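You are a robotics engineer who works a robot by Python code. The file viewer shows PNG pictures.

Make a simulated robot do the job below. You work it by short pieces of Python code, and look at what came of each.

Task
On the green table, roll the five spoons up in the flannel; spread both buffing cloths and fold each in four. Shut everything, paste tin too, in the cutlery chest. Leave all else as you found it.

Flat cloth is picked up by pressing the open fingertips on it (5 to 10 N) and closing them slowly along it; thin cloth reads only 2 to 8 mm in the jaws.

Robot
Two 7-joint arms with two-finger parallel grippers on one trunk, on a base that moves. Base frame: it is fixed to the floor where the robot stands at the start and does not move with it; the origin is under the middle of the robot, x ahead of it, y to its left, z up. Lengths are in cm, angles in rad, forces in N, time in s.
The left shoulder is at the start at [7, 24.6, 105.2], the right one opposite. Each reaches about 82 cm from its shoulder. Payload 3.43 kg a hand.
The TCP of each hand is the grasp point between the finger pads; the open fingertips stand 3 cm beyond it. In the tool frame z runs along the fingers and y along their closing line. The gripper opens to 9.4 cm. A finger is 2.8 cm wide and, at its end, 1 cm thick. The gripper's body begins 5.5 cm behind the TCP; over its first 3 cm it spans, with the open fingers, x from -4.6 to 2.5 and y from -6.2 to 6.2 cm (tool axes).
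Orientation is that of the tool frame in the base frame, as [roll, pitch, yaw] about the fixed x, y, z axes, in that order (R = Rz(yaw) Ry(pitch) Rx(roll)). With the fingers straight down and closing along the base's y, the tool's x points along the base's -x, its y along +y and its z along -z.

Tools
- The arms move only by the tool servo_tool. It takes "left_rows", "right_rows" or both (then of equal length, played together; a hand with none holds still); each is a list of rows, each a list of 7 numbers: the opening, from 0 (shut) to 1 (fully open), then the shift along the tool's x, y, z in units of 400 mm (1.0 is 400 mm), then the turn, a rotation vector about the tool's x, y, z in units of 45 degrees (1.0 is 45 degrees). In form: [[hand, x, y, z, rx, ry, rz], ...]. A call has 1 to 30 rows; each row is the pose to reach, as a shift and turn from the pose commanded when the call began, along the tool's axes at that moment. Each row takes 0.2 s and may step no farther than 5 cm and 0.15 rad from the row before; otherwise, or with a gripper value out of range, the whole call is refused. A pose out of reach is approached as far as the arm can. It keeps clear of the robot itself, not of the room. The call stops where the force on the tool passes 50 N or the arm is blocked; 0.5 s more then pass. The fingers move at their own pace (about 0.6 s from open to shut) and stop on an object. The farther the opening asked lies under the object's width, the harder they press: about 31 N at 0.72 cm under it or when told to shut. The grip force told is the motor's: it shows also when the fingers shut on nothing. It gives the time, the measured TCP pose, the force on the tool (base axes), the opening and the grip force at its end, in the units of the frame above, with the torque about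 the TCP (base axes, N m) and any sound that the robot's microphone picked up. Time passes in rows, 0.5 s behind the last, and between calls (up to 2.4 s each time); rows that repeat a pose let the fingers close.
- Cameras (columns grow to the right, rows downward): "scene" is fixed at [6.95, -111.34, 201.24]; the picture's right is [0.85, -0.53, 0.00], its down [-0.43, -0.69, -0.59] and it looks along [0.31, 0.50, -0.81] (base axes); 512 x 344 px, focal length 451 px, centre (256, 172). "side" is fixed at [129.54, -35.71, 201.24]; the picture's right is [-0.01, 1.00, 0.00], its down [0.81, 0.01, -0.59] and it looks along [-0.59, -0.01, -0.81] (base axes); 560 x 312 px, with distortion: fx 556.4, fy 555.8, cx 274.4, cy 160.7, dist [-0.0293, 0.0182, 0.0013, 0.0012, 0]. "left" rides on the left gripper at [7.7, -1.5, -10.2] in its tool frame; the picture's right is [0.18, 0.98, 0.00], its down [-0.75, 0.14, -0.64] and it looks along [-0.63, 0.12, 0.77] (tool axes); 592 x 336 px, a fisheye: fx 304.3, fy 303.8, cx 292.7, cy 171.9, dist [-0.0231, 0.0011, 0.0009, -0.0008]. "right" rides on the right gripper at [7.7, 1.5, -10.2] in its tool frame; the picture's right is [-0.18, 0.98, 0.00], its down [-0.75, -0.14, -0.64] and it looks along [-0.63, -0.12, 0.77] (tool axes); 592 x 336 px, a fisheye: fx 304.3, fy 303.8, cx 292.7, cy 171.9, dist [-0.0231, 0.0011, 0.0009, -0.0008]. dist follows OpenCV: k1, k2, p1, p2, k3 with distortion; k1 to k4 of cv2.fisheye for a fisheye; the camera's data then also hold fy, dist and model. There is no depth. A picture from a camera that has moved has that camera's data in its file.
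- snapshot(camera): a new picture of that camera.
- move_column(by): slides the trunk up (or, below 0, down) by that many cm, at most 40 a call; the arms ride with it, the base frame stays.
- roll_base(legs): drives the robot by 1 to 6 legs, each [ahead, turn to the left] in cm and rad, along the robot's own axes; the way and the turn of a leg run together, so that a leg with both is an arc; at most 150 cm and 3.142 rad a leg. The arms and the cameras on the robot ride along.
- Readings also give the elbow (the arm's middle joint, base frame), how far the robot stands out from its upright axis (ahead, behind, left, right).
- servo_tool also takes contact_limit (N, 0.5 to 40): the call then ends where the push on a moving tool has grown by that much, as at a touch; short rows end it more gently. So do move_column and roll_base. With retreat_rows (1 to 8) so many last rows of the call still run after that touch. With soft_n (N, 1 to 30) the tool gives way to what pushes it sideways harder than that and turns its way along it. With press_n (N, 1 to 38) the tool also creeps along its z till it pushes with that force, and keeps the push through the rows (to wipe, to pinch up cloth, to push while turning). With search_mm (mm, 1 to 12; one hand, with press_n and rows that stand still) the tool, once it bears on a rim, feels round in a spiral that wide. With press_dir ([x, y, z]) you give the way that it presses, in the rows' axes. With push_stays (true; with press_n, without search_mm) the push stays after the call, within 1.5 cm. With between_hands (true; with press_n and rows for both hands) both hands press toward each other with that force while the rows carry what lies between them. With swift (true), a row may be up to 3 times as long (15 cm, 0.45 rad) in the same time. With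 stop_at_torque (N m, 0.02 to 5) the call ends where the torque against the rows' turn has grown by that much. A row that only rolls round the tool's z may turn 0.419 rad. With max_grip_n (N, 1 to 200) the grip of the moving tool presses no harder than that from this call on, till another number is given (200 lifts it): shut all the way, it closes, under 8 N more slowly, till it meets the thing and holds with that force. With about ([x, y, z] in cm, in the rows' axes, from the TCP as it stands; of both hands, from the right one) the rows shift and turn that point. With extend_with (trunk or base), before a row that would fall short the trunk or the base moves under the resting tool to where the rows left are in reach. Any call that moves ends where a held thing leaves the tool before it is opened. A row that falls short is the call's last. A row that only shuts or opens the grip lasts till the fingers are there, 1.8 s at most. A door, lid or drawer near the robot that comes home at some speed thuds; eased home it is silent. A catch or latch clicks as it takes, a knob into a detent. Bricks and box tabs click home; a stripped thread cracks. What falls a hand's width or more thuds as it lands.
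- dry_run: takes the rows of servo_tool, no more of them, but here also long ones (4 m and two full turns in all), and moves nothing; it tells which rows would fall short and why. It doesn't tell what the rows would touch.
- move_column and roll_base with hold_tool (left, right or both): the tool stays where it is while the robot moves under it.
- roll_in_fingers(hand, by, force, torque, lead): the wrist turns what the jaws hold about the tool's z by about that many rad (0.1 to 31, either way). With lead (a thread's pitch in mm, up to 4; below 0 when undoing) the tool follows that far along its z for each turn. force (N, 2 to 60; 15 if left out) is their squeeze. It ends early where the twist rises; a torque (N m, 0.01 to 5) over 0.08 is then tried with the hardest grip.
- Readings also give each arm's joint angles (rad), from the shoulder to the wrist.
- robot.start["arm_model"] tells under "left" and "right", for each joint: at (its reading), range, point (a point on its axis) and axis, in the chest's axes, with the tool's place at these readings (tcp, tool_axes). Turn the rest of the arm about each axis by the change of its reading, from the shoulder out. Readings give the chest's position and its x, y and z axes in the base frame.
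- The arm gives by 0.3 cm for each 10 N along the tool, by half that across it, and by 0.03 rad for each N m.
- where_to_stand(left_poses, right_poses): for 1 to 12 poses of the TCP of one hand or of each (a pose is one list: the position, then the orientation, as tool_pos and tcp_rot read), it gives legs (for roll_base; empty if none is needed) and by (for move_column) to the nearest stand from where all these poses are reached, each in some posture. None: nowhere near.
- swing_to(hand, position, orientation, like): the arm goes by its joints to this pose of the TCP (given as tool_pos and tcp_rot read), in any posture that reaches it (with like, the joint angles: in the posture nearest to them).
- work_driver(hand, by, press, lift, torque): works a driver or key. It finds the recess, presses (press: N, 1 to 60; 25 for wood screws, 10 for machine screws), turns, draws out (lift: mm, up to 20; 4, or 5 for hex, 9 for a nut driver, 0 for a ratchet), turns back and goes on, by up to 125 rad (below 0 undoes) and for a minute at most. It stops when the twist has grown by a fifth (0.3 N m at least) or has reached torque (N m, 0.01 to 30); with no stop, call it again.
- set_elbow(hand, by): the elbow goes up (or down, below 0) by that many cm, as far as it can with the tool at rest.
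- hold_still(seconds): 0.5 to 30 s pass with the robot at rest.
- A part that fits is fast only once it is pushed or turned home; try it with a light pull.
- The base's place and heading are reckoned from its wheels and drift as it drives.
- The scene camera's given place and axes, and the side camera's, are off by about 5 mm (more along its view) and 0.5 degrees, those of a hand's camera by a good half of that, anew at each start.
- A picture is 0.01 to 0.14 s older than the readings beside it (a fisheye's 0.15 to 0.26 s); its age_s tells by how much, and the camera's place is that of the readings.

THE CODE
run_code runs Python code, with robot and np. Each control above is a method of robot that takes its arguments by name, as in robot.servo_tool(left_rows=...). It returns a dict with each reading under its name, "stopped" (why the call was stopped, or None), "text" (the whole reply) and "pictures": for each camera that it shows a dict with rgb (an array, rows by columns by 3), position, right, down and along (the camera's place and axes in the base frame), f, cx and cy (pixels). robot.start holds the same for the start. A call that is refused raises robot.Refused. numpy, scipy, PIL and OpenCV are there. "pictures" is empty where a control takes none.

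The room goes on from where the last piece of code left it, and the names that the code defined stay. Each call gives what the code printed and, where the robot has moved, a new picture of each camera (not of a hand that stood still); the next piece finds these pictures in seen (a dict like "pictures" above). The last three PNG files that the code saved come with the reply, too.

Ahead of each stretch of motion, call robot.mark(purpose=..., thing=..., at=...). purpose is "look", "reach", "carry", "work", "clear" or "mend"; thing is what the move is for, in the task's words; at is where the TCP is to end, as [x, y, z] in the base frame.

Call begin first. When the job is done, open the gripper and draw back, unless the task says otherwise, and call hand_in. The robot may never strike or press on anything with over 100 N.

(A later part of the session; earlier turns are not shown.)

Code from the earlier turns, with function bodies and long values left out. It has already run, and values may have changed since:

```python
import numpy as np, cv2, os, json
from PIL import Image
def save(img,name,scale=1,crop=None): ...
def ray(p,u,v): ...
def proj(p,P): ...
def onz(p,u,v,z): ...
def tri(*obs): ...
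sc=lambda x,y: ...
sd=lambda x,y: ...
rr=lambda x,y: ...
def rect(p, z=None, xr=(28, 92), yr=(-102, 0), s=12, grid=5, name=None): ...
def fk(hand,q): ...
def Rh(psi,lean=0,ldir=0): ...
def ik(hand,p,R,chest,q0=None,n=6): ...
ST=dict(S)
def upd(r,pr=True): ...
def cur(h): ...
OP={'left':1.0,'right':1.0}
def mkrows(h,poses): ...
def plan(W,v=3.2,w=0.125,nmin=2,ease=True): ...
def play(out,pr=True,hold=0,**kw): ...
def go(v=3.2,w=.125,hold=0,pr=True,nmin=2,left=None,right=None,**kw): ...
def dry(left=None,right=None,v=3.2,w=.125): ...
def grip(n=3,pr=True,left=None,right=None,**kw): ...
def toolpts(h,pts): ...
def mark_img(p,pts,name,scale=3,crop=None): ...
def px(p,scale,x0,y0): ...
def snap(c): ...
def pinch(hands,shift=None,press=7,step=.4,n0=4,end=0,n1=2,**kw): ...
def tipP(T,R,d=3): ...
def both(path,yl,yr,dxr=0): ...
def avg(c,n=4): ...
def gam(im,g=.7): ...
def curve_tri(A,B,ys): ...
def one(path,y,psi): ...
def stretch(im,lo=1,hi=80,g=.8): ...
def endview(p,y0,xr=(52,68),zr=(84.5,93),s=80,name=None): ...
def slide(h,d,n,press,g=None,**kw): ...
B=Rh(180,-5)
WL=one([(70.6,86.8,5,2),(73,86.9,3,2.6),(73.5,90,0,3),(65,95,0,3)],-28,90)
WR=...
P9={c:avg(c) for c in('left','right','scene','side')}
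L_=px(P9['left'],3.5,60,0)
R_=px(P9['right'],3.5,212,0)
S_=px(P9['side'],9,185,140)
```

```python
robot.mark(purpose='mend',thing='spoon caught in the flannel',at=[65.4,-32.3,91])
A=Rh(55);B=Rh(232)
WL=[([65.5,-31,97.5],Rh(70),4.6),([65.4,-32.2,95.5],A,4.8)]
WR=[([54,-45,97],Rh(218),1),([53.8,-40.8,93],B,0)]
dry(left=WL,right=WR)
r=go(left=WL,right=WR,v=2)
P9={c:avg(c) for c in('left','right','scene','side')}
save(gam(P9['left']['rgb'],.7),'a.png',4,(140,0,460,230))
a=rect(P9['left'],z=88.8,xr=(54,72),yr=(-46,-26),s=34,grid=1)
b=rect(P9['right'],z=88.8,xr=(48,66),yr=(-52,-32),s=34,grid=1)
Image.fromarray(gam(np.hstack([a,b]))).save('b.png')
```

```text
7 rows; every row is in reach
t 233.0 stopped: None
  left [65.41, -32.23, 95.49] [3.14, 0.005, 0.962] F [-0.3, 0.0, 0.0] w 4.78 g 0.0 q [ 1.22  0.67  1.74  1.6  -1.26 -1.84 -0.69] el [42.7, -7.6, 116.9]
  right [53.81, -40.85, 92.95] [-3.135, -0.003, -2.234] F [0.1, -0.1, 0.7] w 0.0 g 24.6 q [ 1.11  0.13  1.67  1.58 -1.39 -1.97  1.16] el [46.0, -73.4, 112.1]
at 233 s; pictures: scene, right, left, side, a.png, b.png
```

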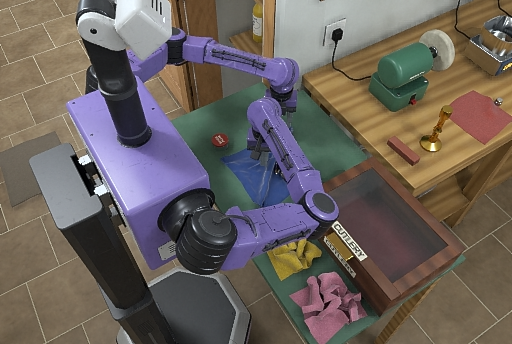

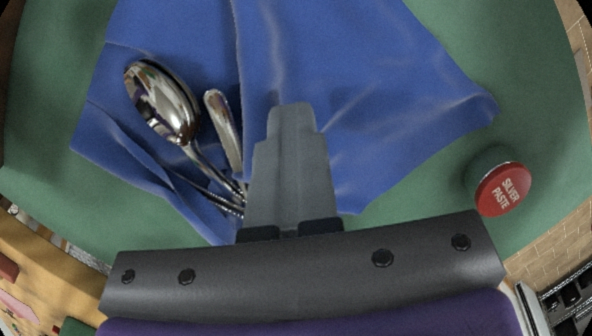

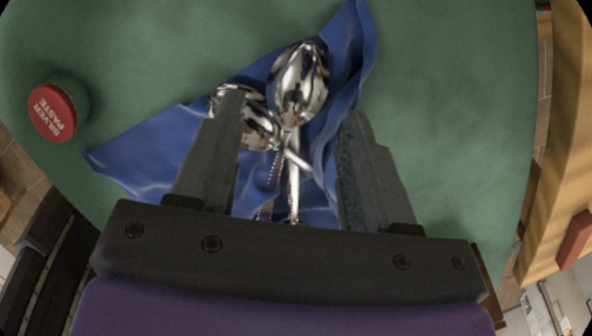

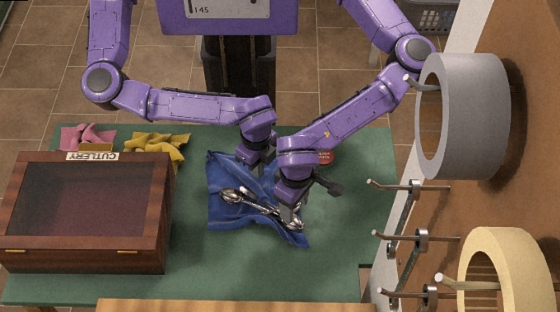

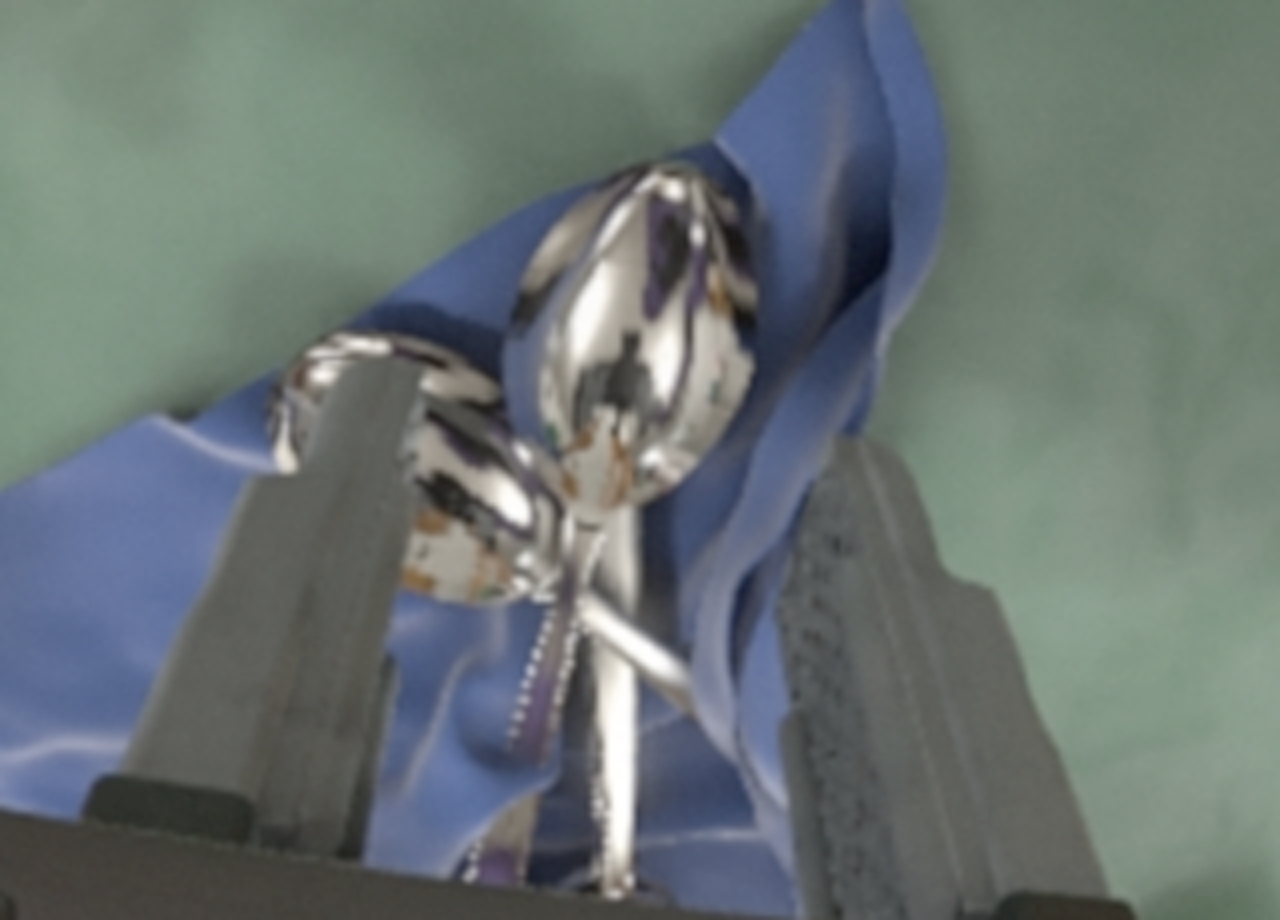

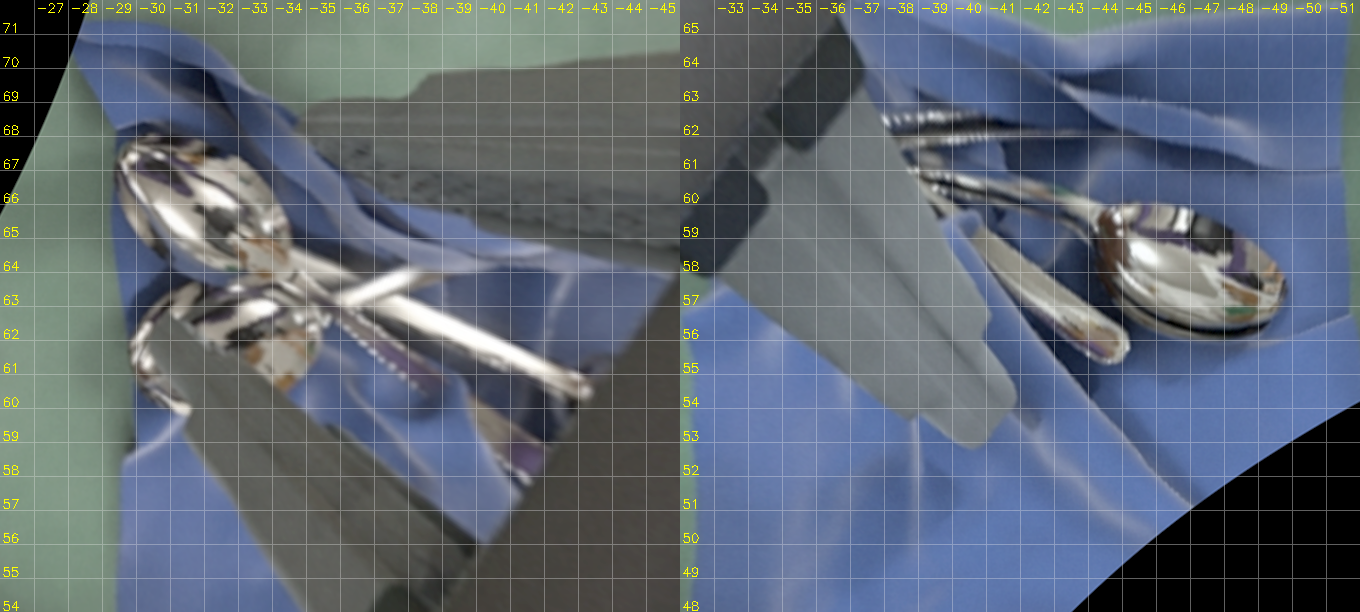

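```python
A=Rh(54.7)
r=go(left=[([66.15,-31.4,93],A,4.5),([66.15,-31.4,90.8],A,4.5)],right=[([54.2,-40.6,91],B,0),([54.2,-40.6,89.6],B,0)],v=1.0,contact_limit=5)
p0=snap('left')
r=upd(robot.servo_tool(left_rows=[[w/9.41,0,0,0,0,0,0] for w in(4.0,3.4,2.8,2.8)],max_grip_n=28),False);OP['left']=2.8/9.41
r=upd(robot.servo_tool(right_rows=[[0,0,0,0,0,0,0]]*2,press_n=8,push_stays=True))
p1=snap('left')
save(gam(np.hstack([p0['rgb'][0:240,140:440],p1['rgb'][0:240,140:440]])),'a.png',2.3)
```

```text
t 235.7 stopped: None
  left [66.16, -31.35, 90.8] [-3.142, -0.004, 0.953] F [0.0, -0.1, 0.1] w 4.49 g 0.0 q [ 1.14  0.64  1.73  1.51 -1.37 -1.74 -0.79] el [42.3, -8.2, 114.9]
  right [54.26, -40.56, 89.59] [3.14, 0.002, -2.236] F [0.2, 0.3, 0.3] w 0.0 g 24.1 q [ 1.05  0.12  1.66  1.5  -1.48 -1.89  1.07] el [45.2, -72.9, 110.5]
t 237.6 stopped: None
  left [66.17, -31.34, 90.77] [-3.142, -0.004, 0.953] F [-0.5, 0.2, 0.0] w 2.78 g 0.1 q [ 1.14  0.64  1.73  1.51 -1.37 -1.74 -0.8 ] el [42.3, -8.3, 114.9]
  right [54.24, -40.6, 89.11] [3.14, 0.002, -2.236] F [0.2, -0.1, 3.3] w 0.0 g 23.8 q [ 1.04  0.12  1.65  1.5  -1.49 -1.87  1.06] el [45.1, -72.9, 110.4]
at 238 s; pictures: scene, right, left, side, a.png
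```

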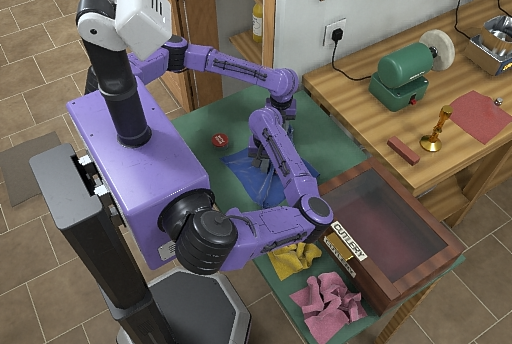

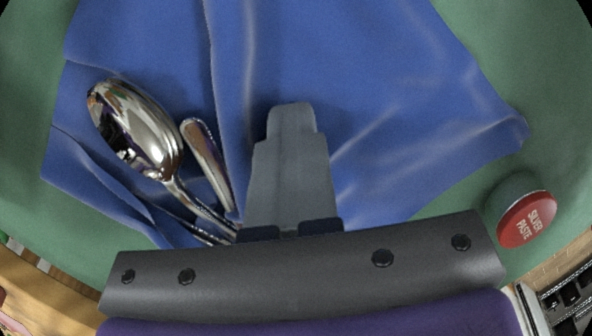

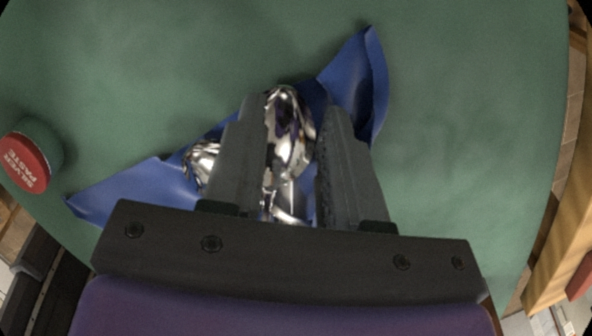

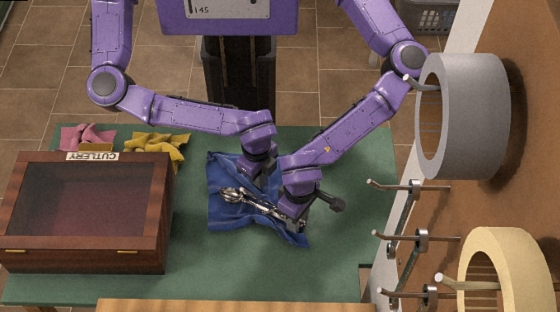

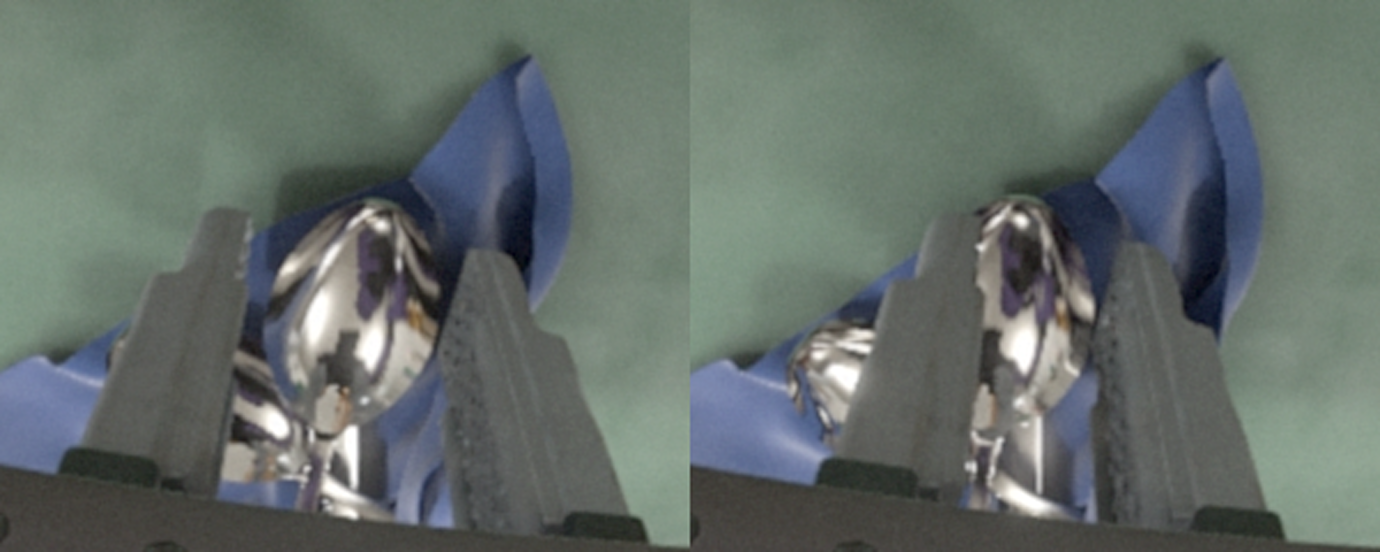

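```python
r=go(left=[([66.3,-31.4,90.9],A,4.7),([66.3,-31.4,90.8],A,4.7),([66.25,-31.35,89.75],A,4.7)],v=.5,contact_limit=5)
p0=snap('left')
r=upd(robot.servo_tool(left_rows=[[w/9.41,0,0,0,0,0,0] for w in(4.0,3.3,0,0)],max_grip_n=20));OP['left']=0
p1=snap('left')
save(gam(np.hstack([p0['rgb'][0:240,140:440],p1['rgb'][0:240,140:440]])),'a.png',2.3)
```

```text
t 239.4 stopped: None
  left [66.19, -31.39, 89.85] [-3.142, -0.004, 0.953] F [-0.3, 0.5, 0.4] w 4.65 g 0.1 q [ 1.13  0.63  1.72  1.49 -1.39 -1.72 -0.81] el [42.4, -8.5, 114.6]
  right [54.24, -40.6, 89.1] [-3.142, 0.002, -2.234] F [-0.1, -0.7, 8.0] w 0.0 g 24.6 q [ 1.05  0.12  1.65  1.5  -1.49 -1.87  1.06] el [45.1, -72.8, 110.4]
t 242.7 stopped: None
  left [66.28, -31.55, 90.52] [3.135, 0.005, 0.958] F [1.6, -1.1, 17.2] w 0.51 g 16.9 q [ 1.14  0.64  1.72  1.49 -1.37 -1.72 -0.81] el [42.4, -8.4, 114.8]
  right [54.19, -40.61, 89.1] [-3.142, 0.005, -2.234] F [1.8, 0.4, 7.8] w 0.0 g 24.5 q [ 1.05  0.12  1.65  1.49 -1.5  -1.87  1.06] el [45.1, -72.8, 110.4]
at 243 s; pictures: scene, left, side, a.png
```

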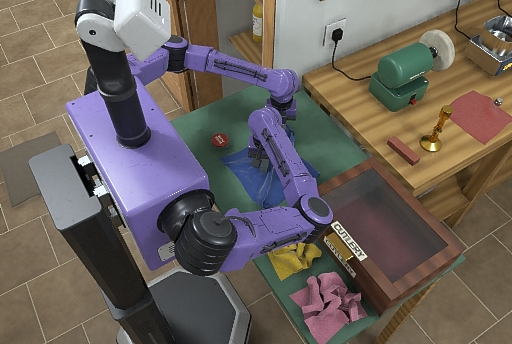

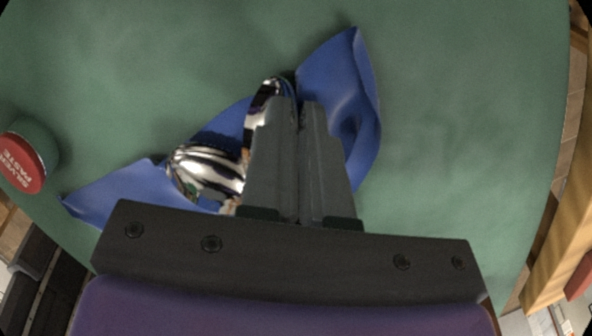

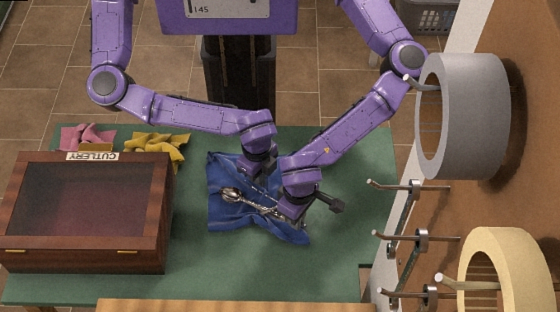

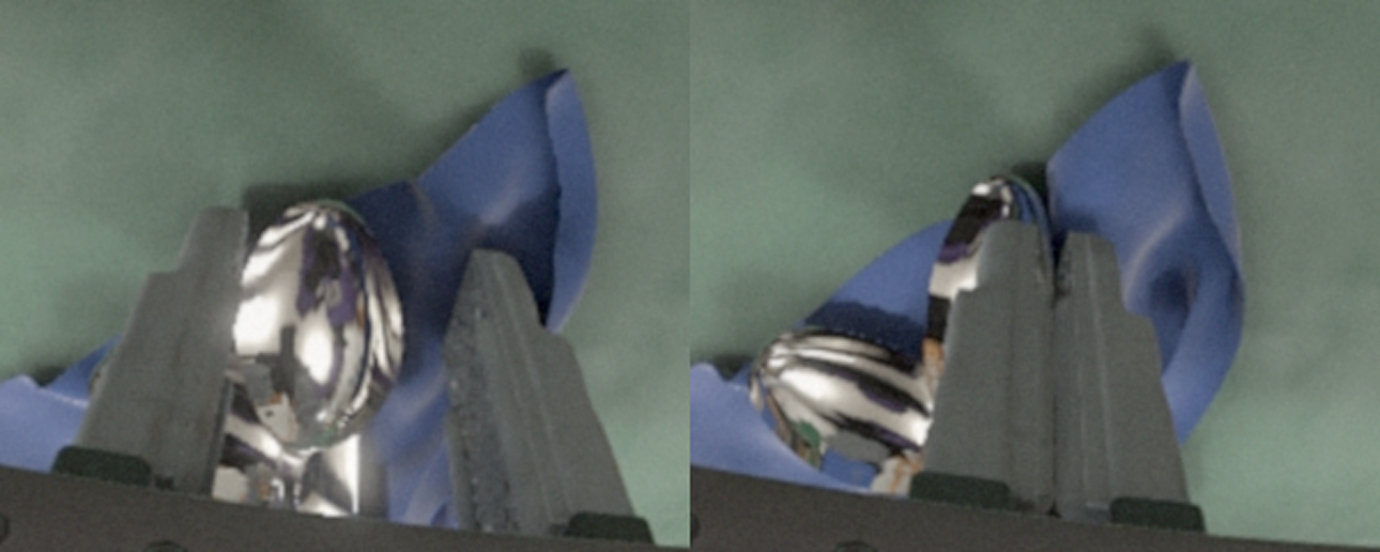

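```python
r=go(left=[([66.4,-31.3,92.8],A,0)],v=.8)
P9={c:snap(c) for c in('left','right','scene','side')}
save(gam(P9['left']['rgb'],.7),'a.png',4,(140,0,460,230))
save(gam(P9['side']['rgb'],.7),'c.png',9,(200,160,325,255))
save(gam(P9['right']['rgb'],.7),'b.png',4,(40,30,340,260))
```

```text
t 246.5 stopped: None
  left [66.32, -31.18, 92.1] [-3.136, -0.007, 0.951] F [0.3, -0.5, -2.0] w 0.46 g 16.4 q [ 1.17  0.65  1.73  1.52 -1.34 -1.78 -0.78] el [42.5, -8.1, 115.5]
  right [54.16, -40.6, 89.1] [-3.142, 0.002, -2.234] F [0.1, -0.3, 7.7] w 0.0 g 23.7 q [ 1.05  0.12  1.64  1.5  -1.49 -1.87  1.06] el [45.2, -72.9, 110.5]
at 247 s; pictures: scene, left, side, a.png, c.png, b.png
```

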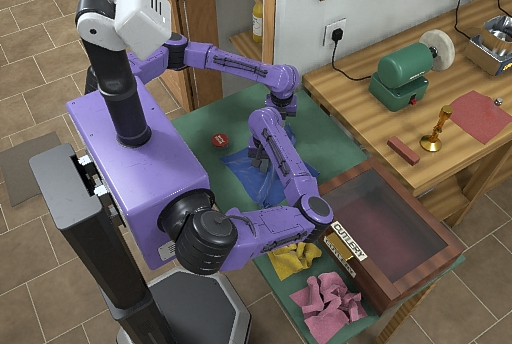

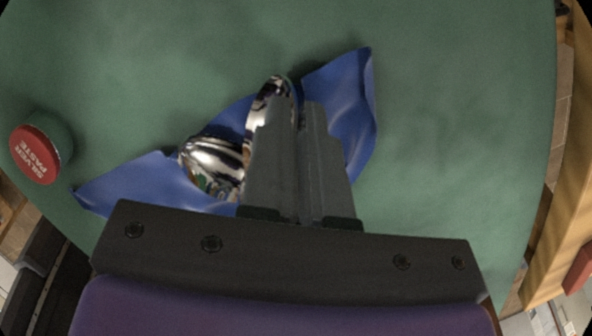

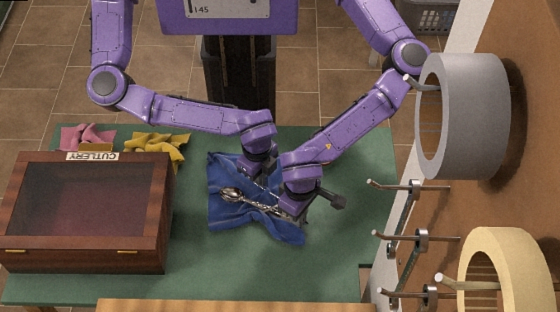

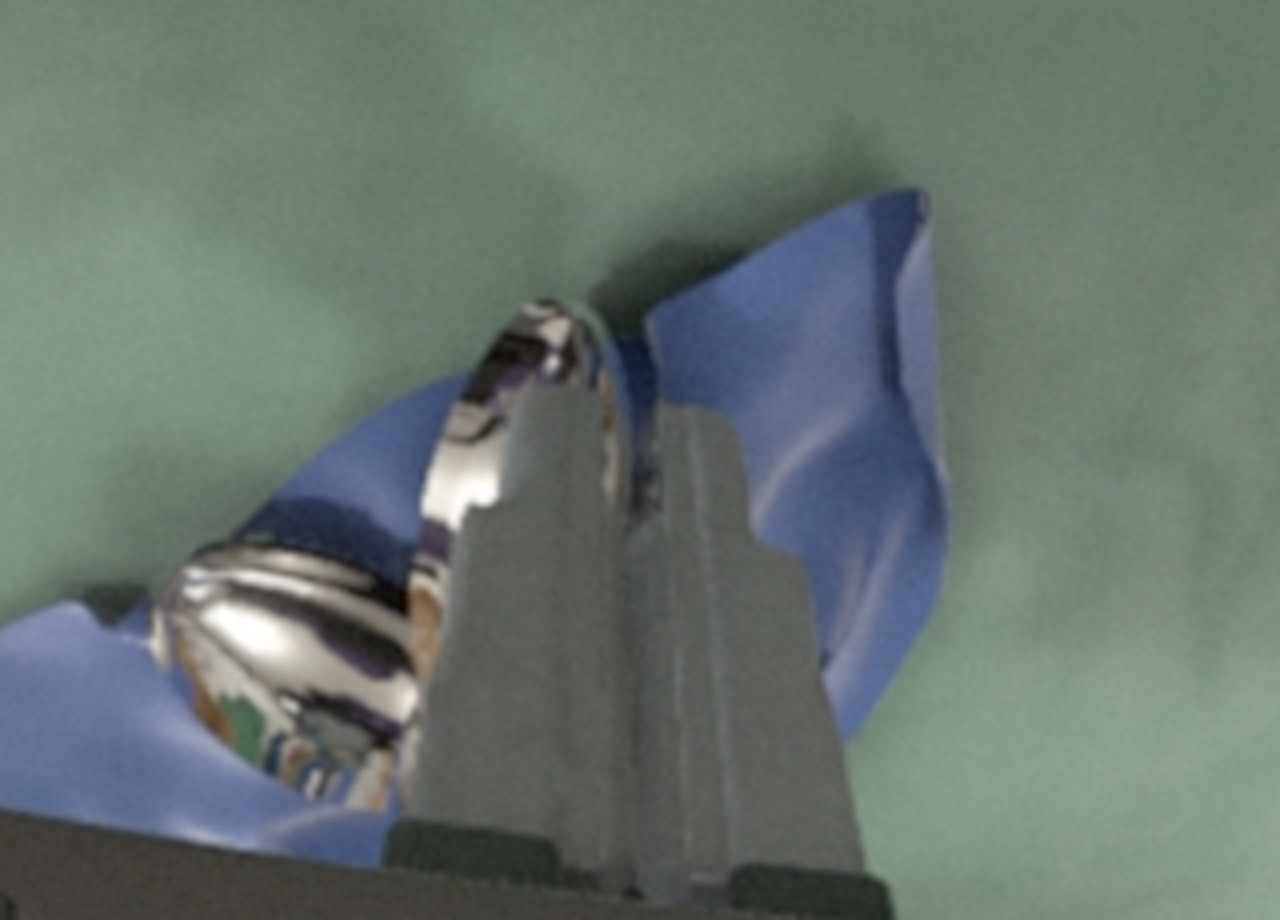

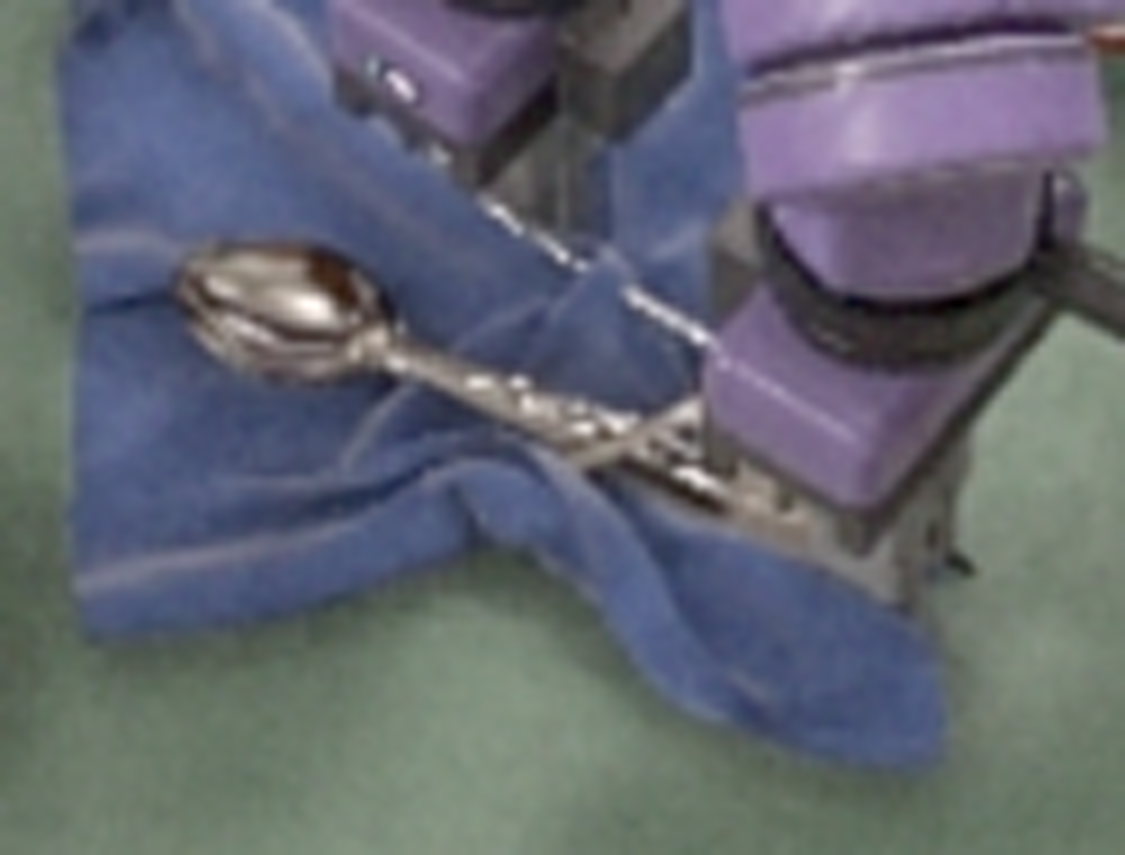

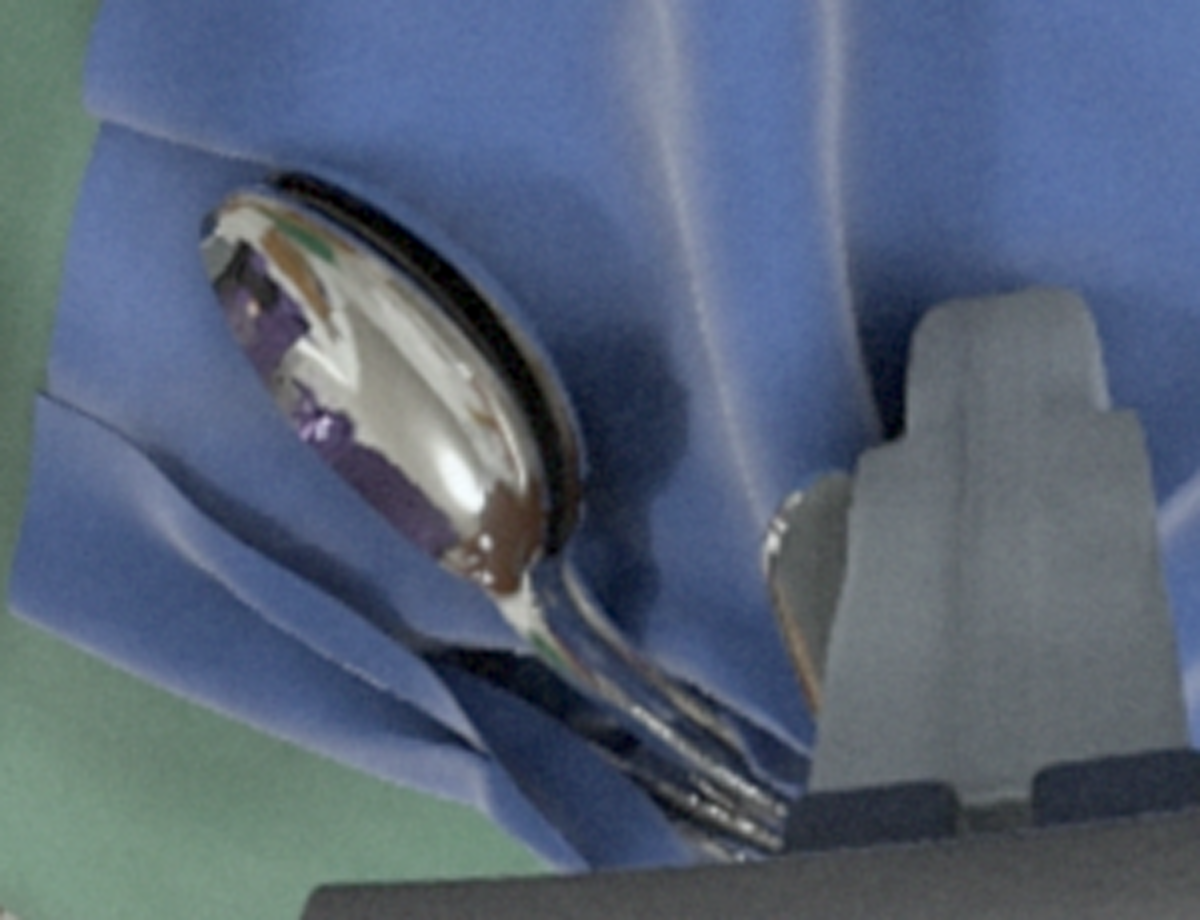

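```python
p,_=cur('left')
r=go(left=[(p+[2.3,3.2,-.3],A,0)],v=.5,contact_limit=7)
P9={c:snap(c) for c in('left','right','scene','side')}
save(gam(P9['side']['rgb'],.7),'c.png',9,(200,160,325,255))
save(gam(P9['left']['rgb'],.7),'a.png',3,(100,0,460,230))
```

```text
t 249.0 stopped: None
  left [68.61, -28.05, 91.79] [-3.136, 0.002, 0.953] F [-1.1, -1.0, -1.1] w 0.46 g 18.0 q [ 1.16  0.66  1.77  1.42 -1.33 -1.76 -0.91] el [42.3, -7.9, 115.4]
  right [54.16, -40.6, 89.1] [-3.142, 0.004, -2.234] F [0.4, 0.0, 8.0] w 0.0 g 23.8 q [ 1.05  0.12  1.65  1.5  -1.49 -1.87  1.06] el [45.2, -72.9, 110.5]
at 249 s; pictures: scene, left, side, c.png, a.png
```

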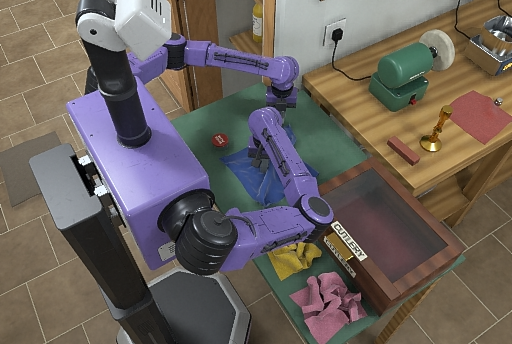

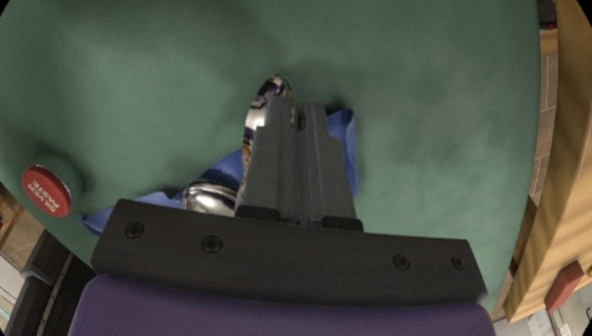

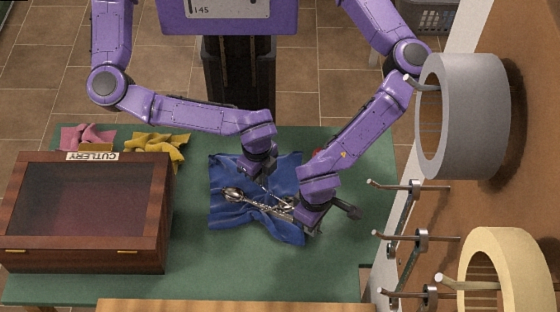

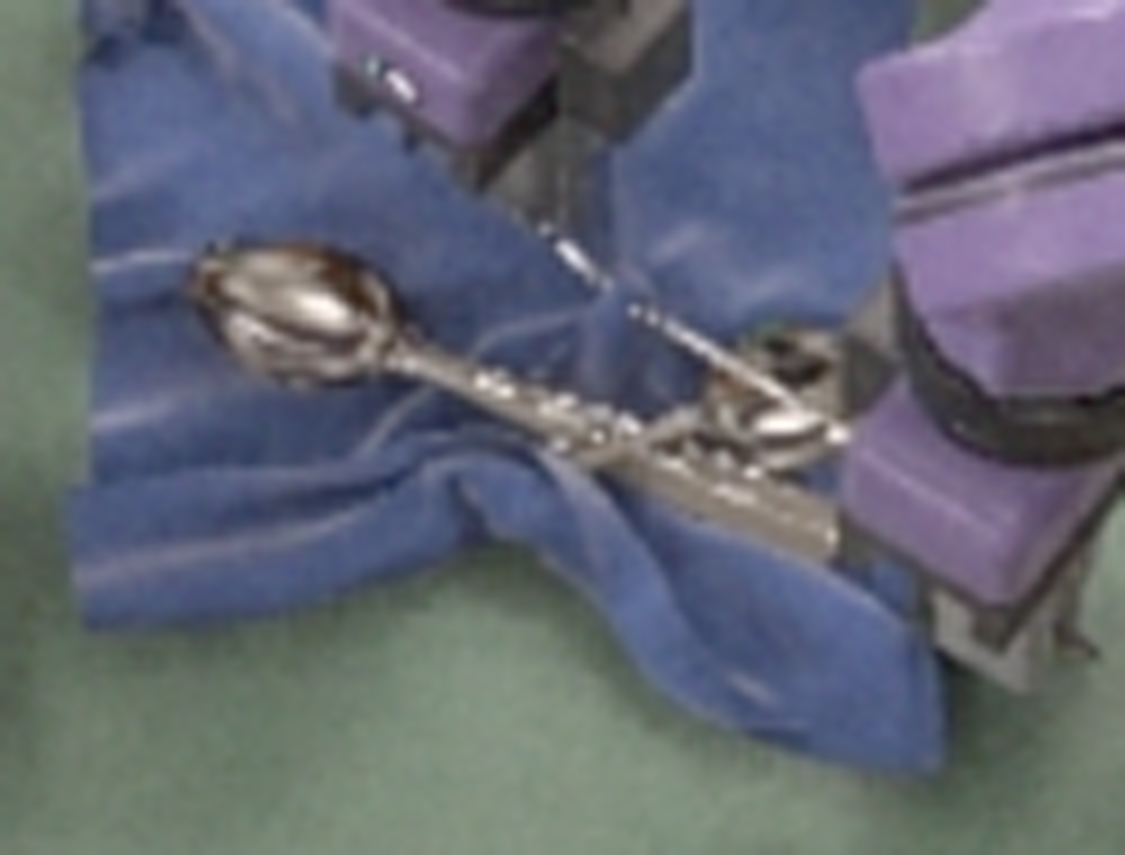

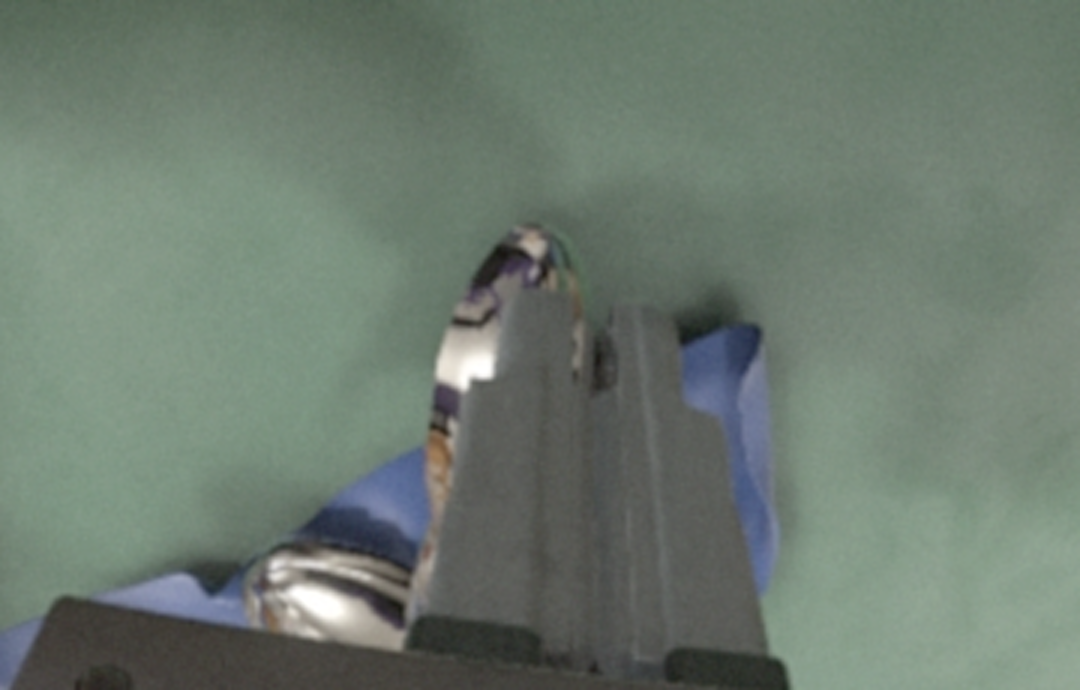

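```python
import inspect
print(OP)
print(cur('left'), cur('right'))
ps=snap('side'); pl=snap('left'); pr_=snap('right'); pc=snap('scene')
save(ps['rgb'],'a.png',3)
save(pl['rgb'],'b.png',2)
save(pr_['rgb'],'c.png',2)
```

```text
{'left': np.float64(0.0), 'right': np.float64(0.0)}
(array([ 68.61, -28.05,  91.79]), array([[ 0.57923907,  0.81513766, -0.00571733],
       [ 0.81515526, -0.57924029,  0.00160919],
       [-0.002     , -0.00559261, -0.99998236]])) (array([ 54.16, -40.6 ,  89.1 ]), array([[-6.15639653e-01, -7.88024893e-01,  2.14157282e-03],
       [-7.88017651e-01,  6.15643243e-01,  3.40286775e-03],
       [-3.99998933e-03,  4.07343140e-04, -9.99991917e-01]]))
at 250 s; pictures: a.png, b.png, c.png
```

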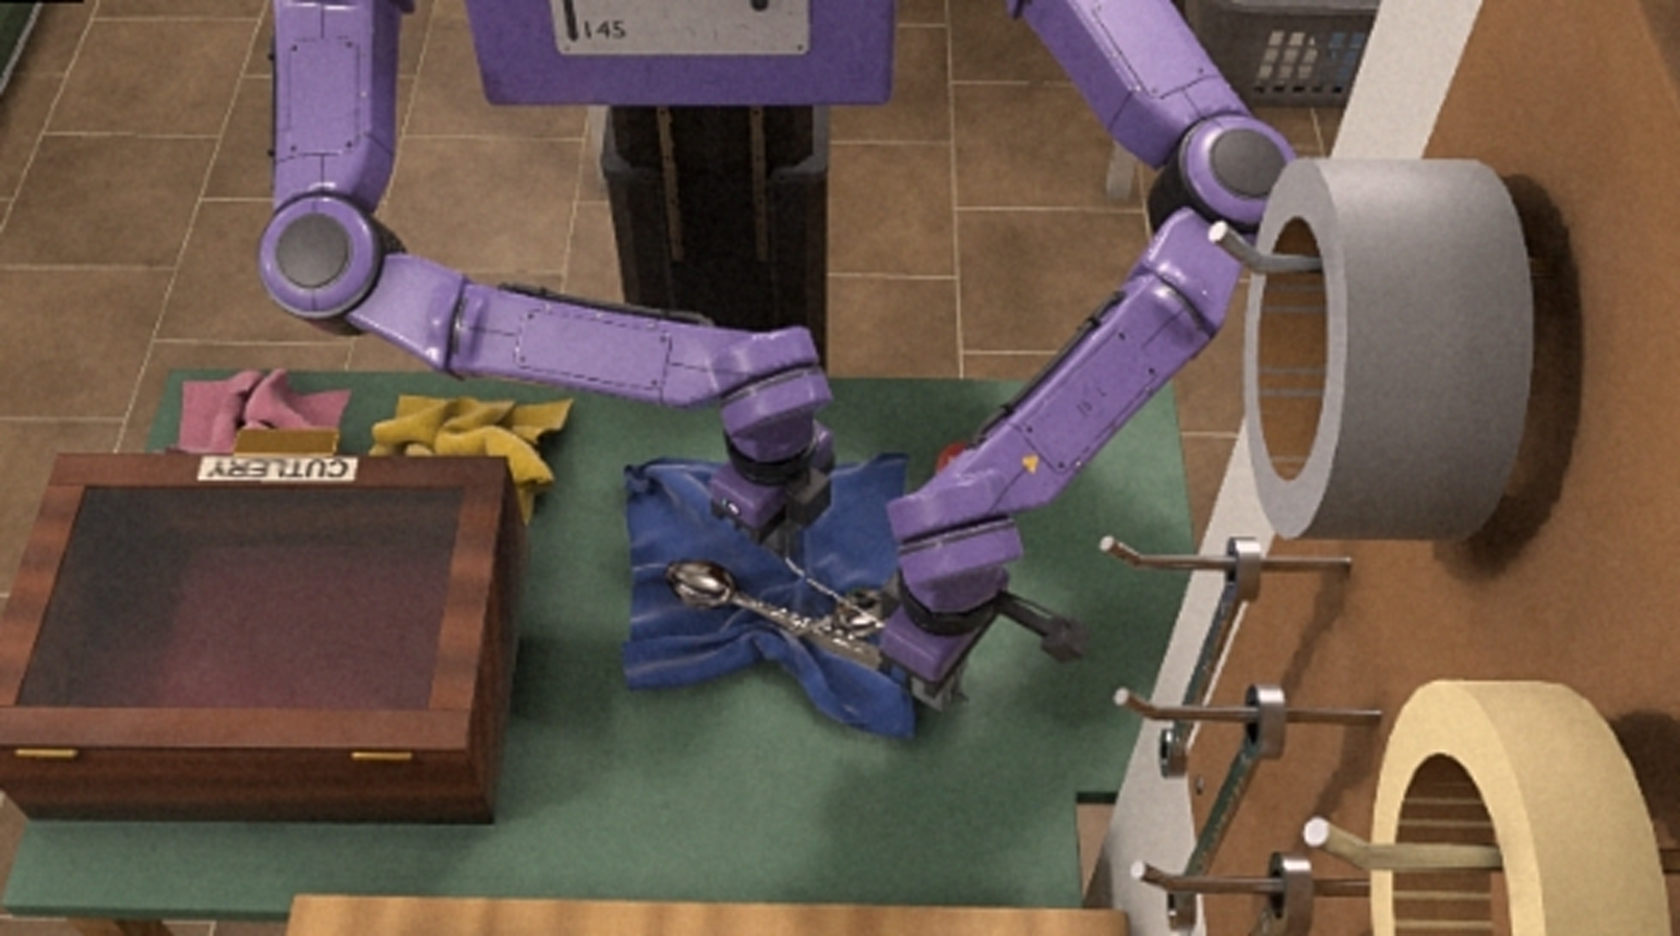

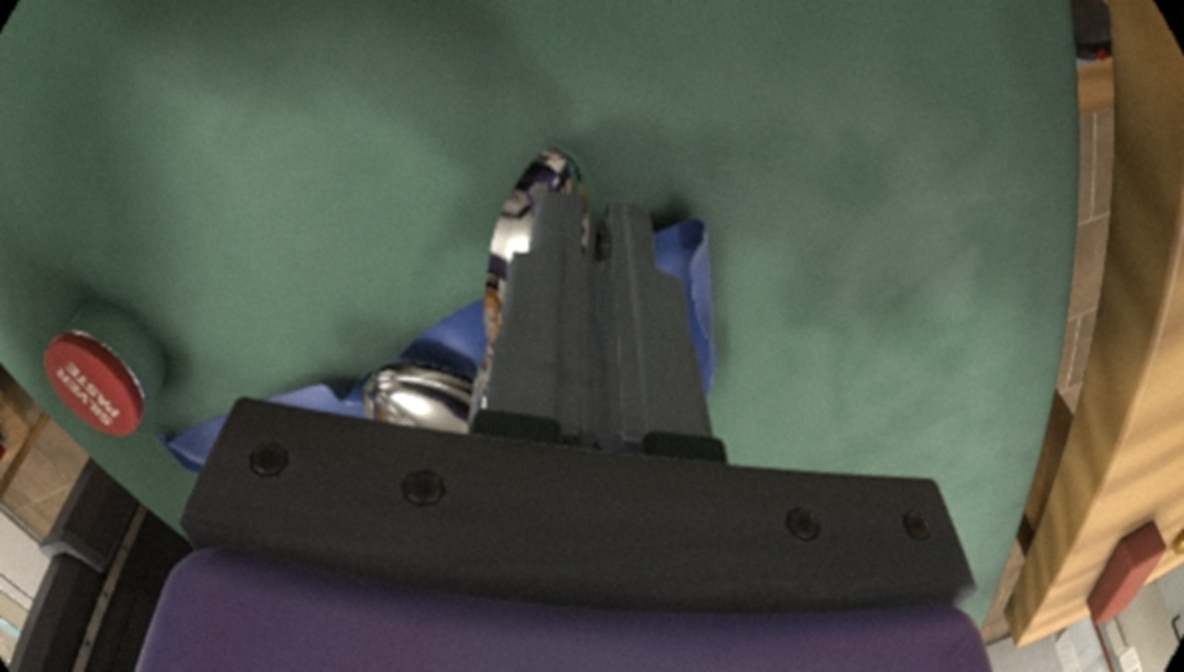

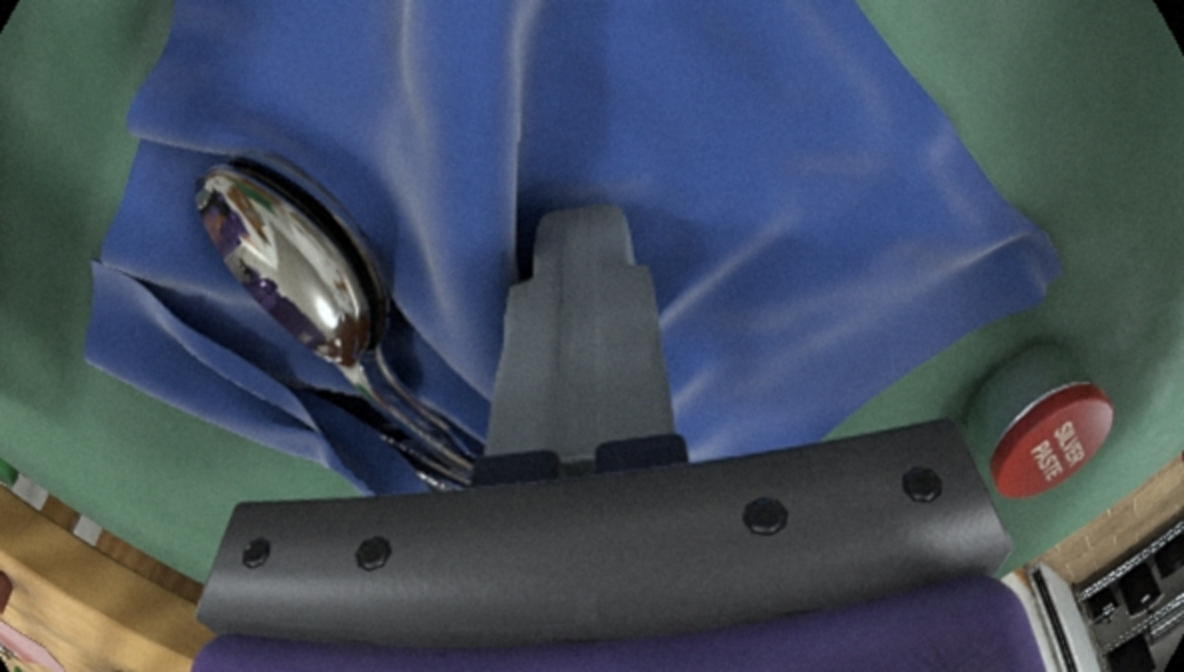

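```python
ps=avg('side',6); pc=avg('scene',6)
save(gam(ps['rgb']) if False else ps['rgb'],'a.png',10,(200,145,335,255))
u=proj(pc,np.array([[60,-40,87.]]))[0];print(u)
save(pc['rgb'],'b.png',10,(int(u[0])-70,int(u[1])-50,int(u[0])+70,int(u[1])+50))
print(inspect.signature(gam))
```

```text
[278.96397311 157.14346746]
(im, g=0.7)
at 250 s; pictures: a.png, b.png
```

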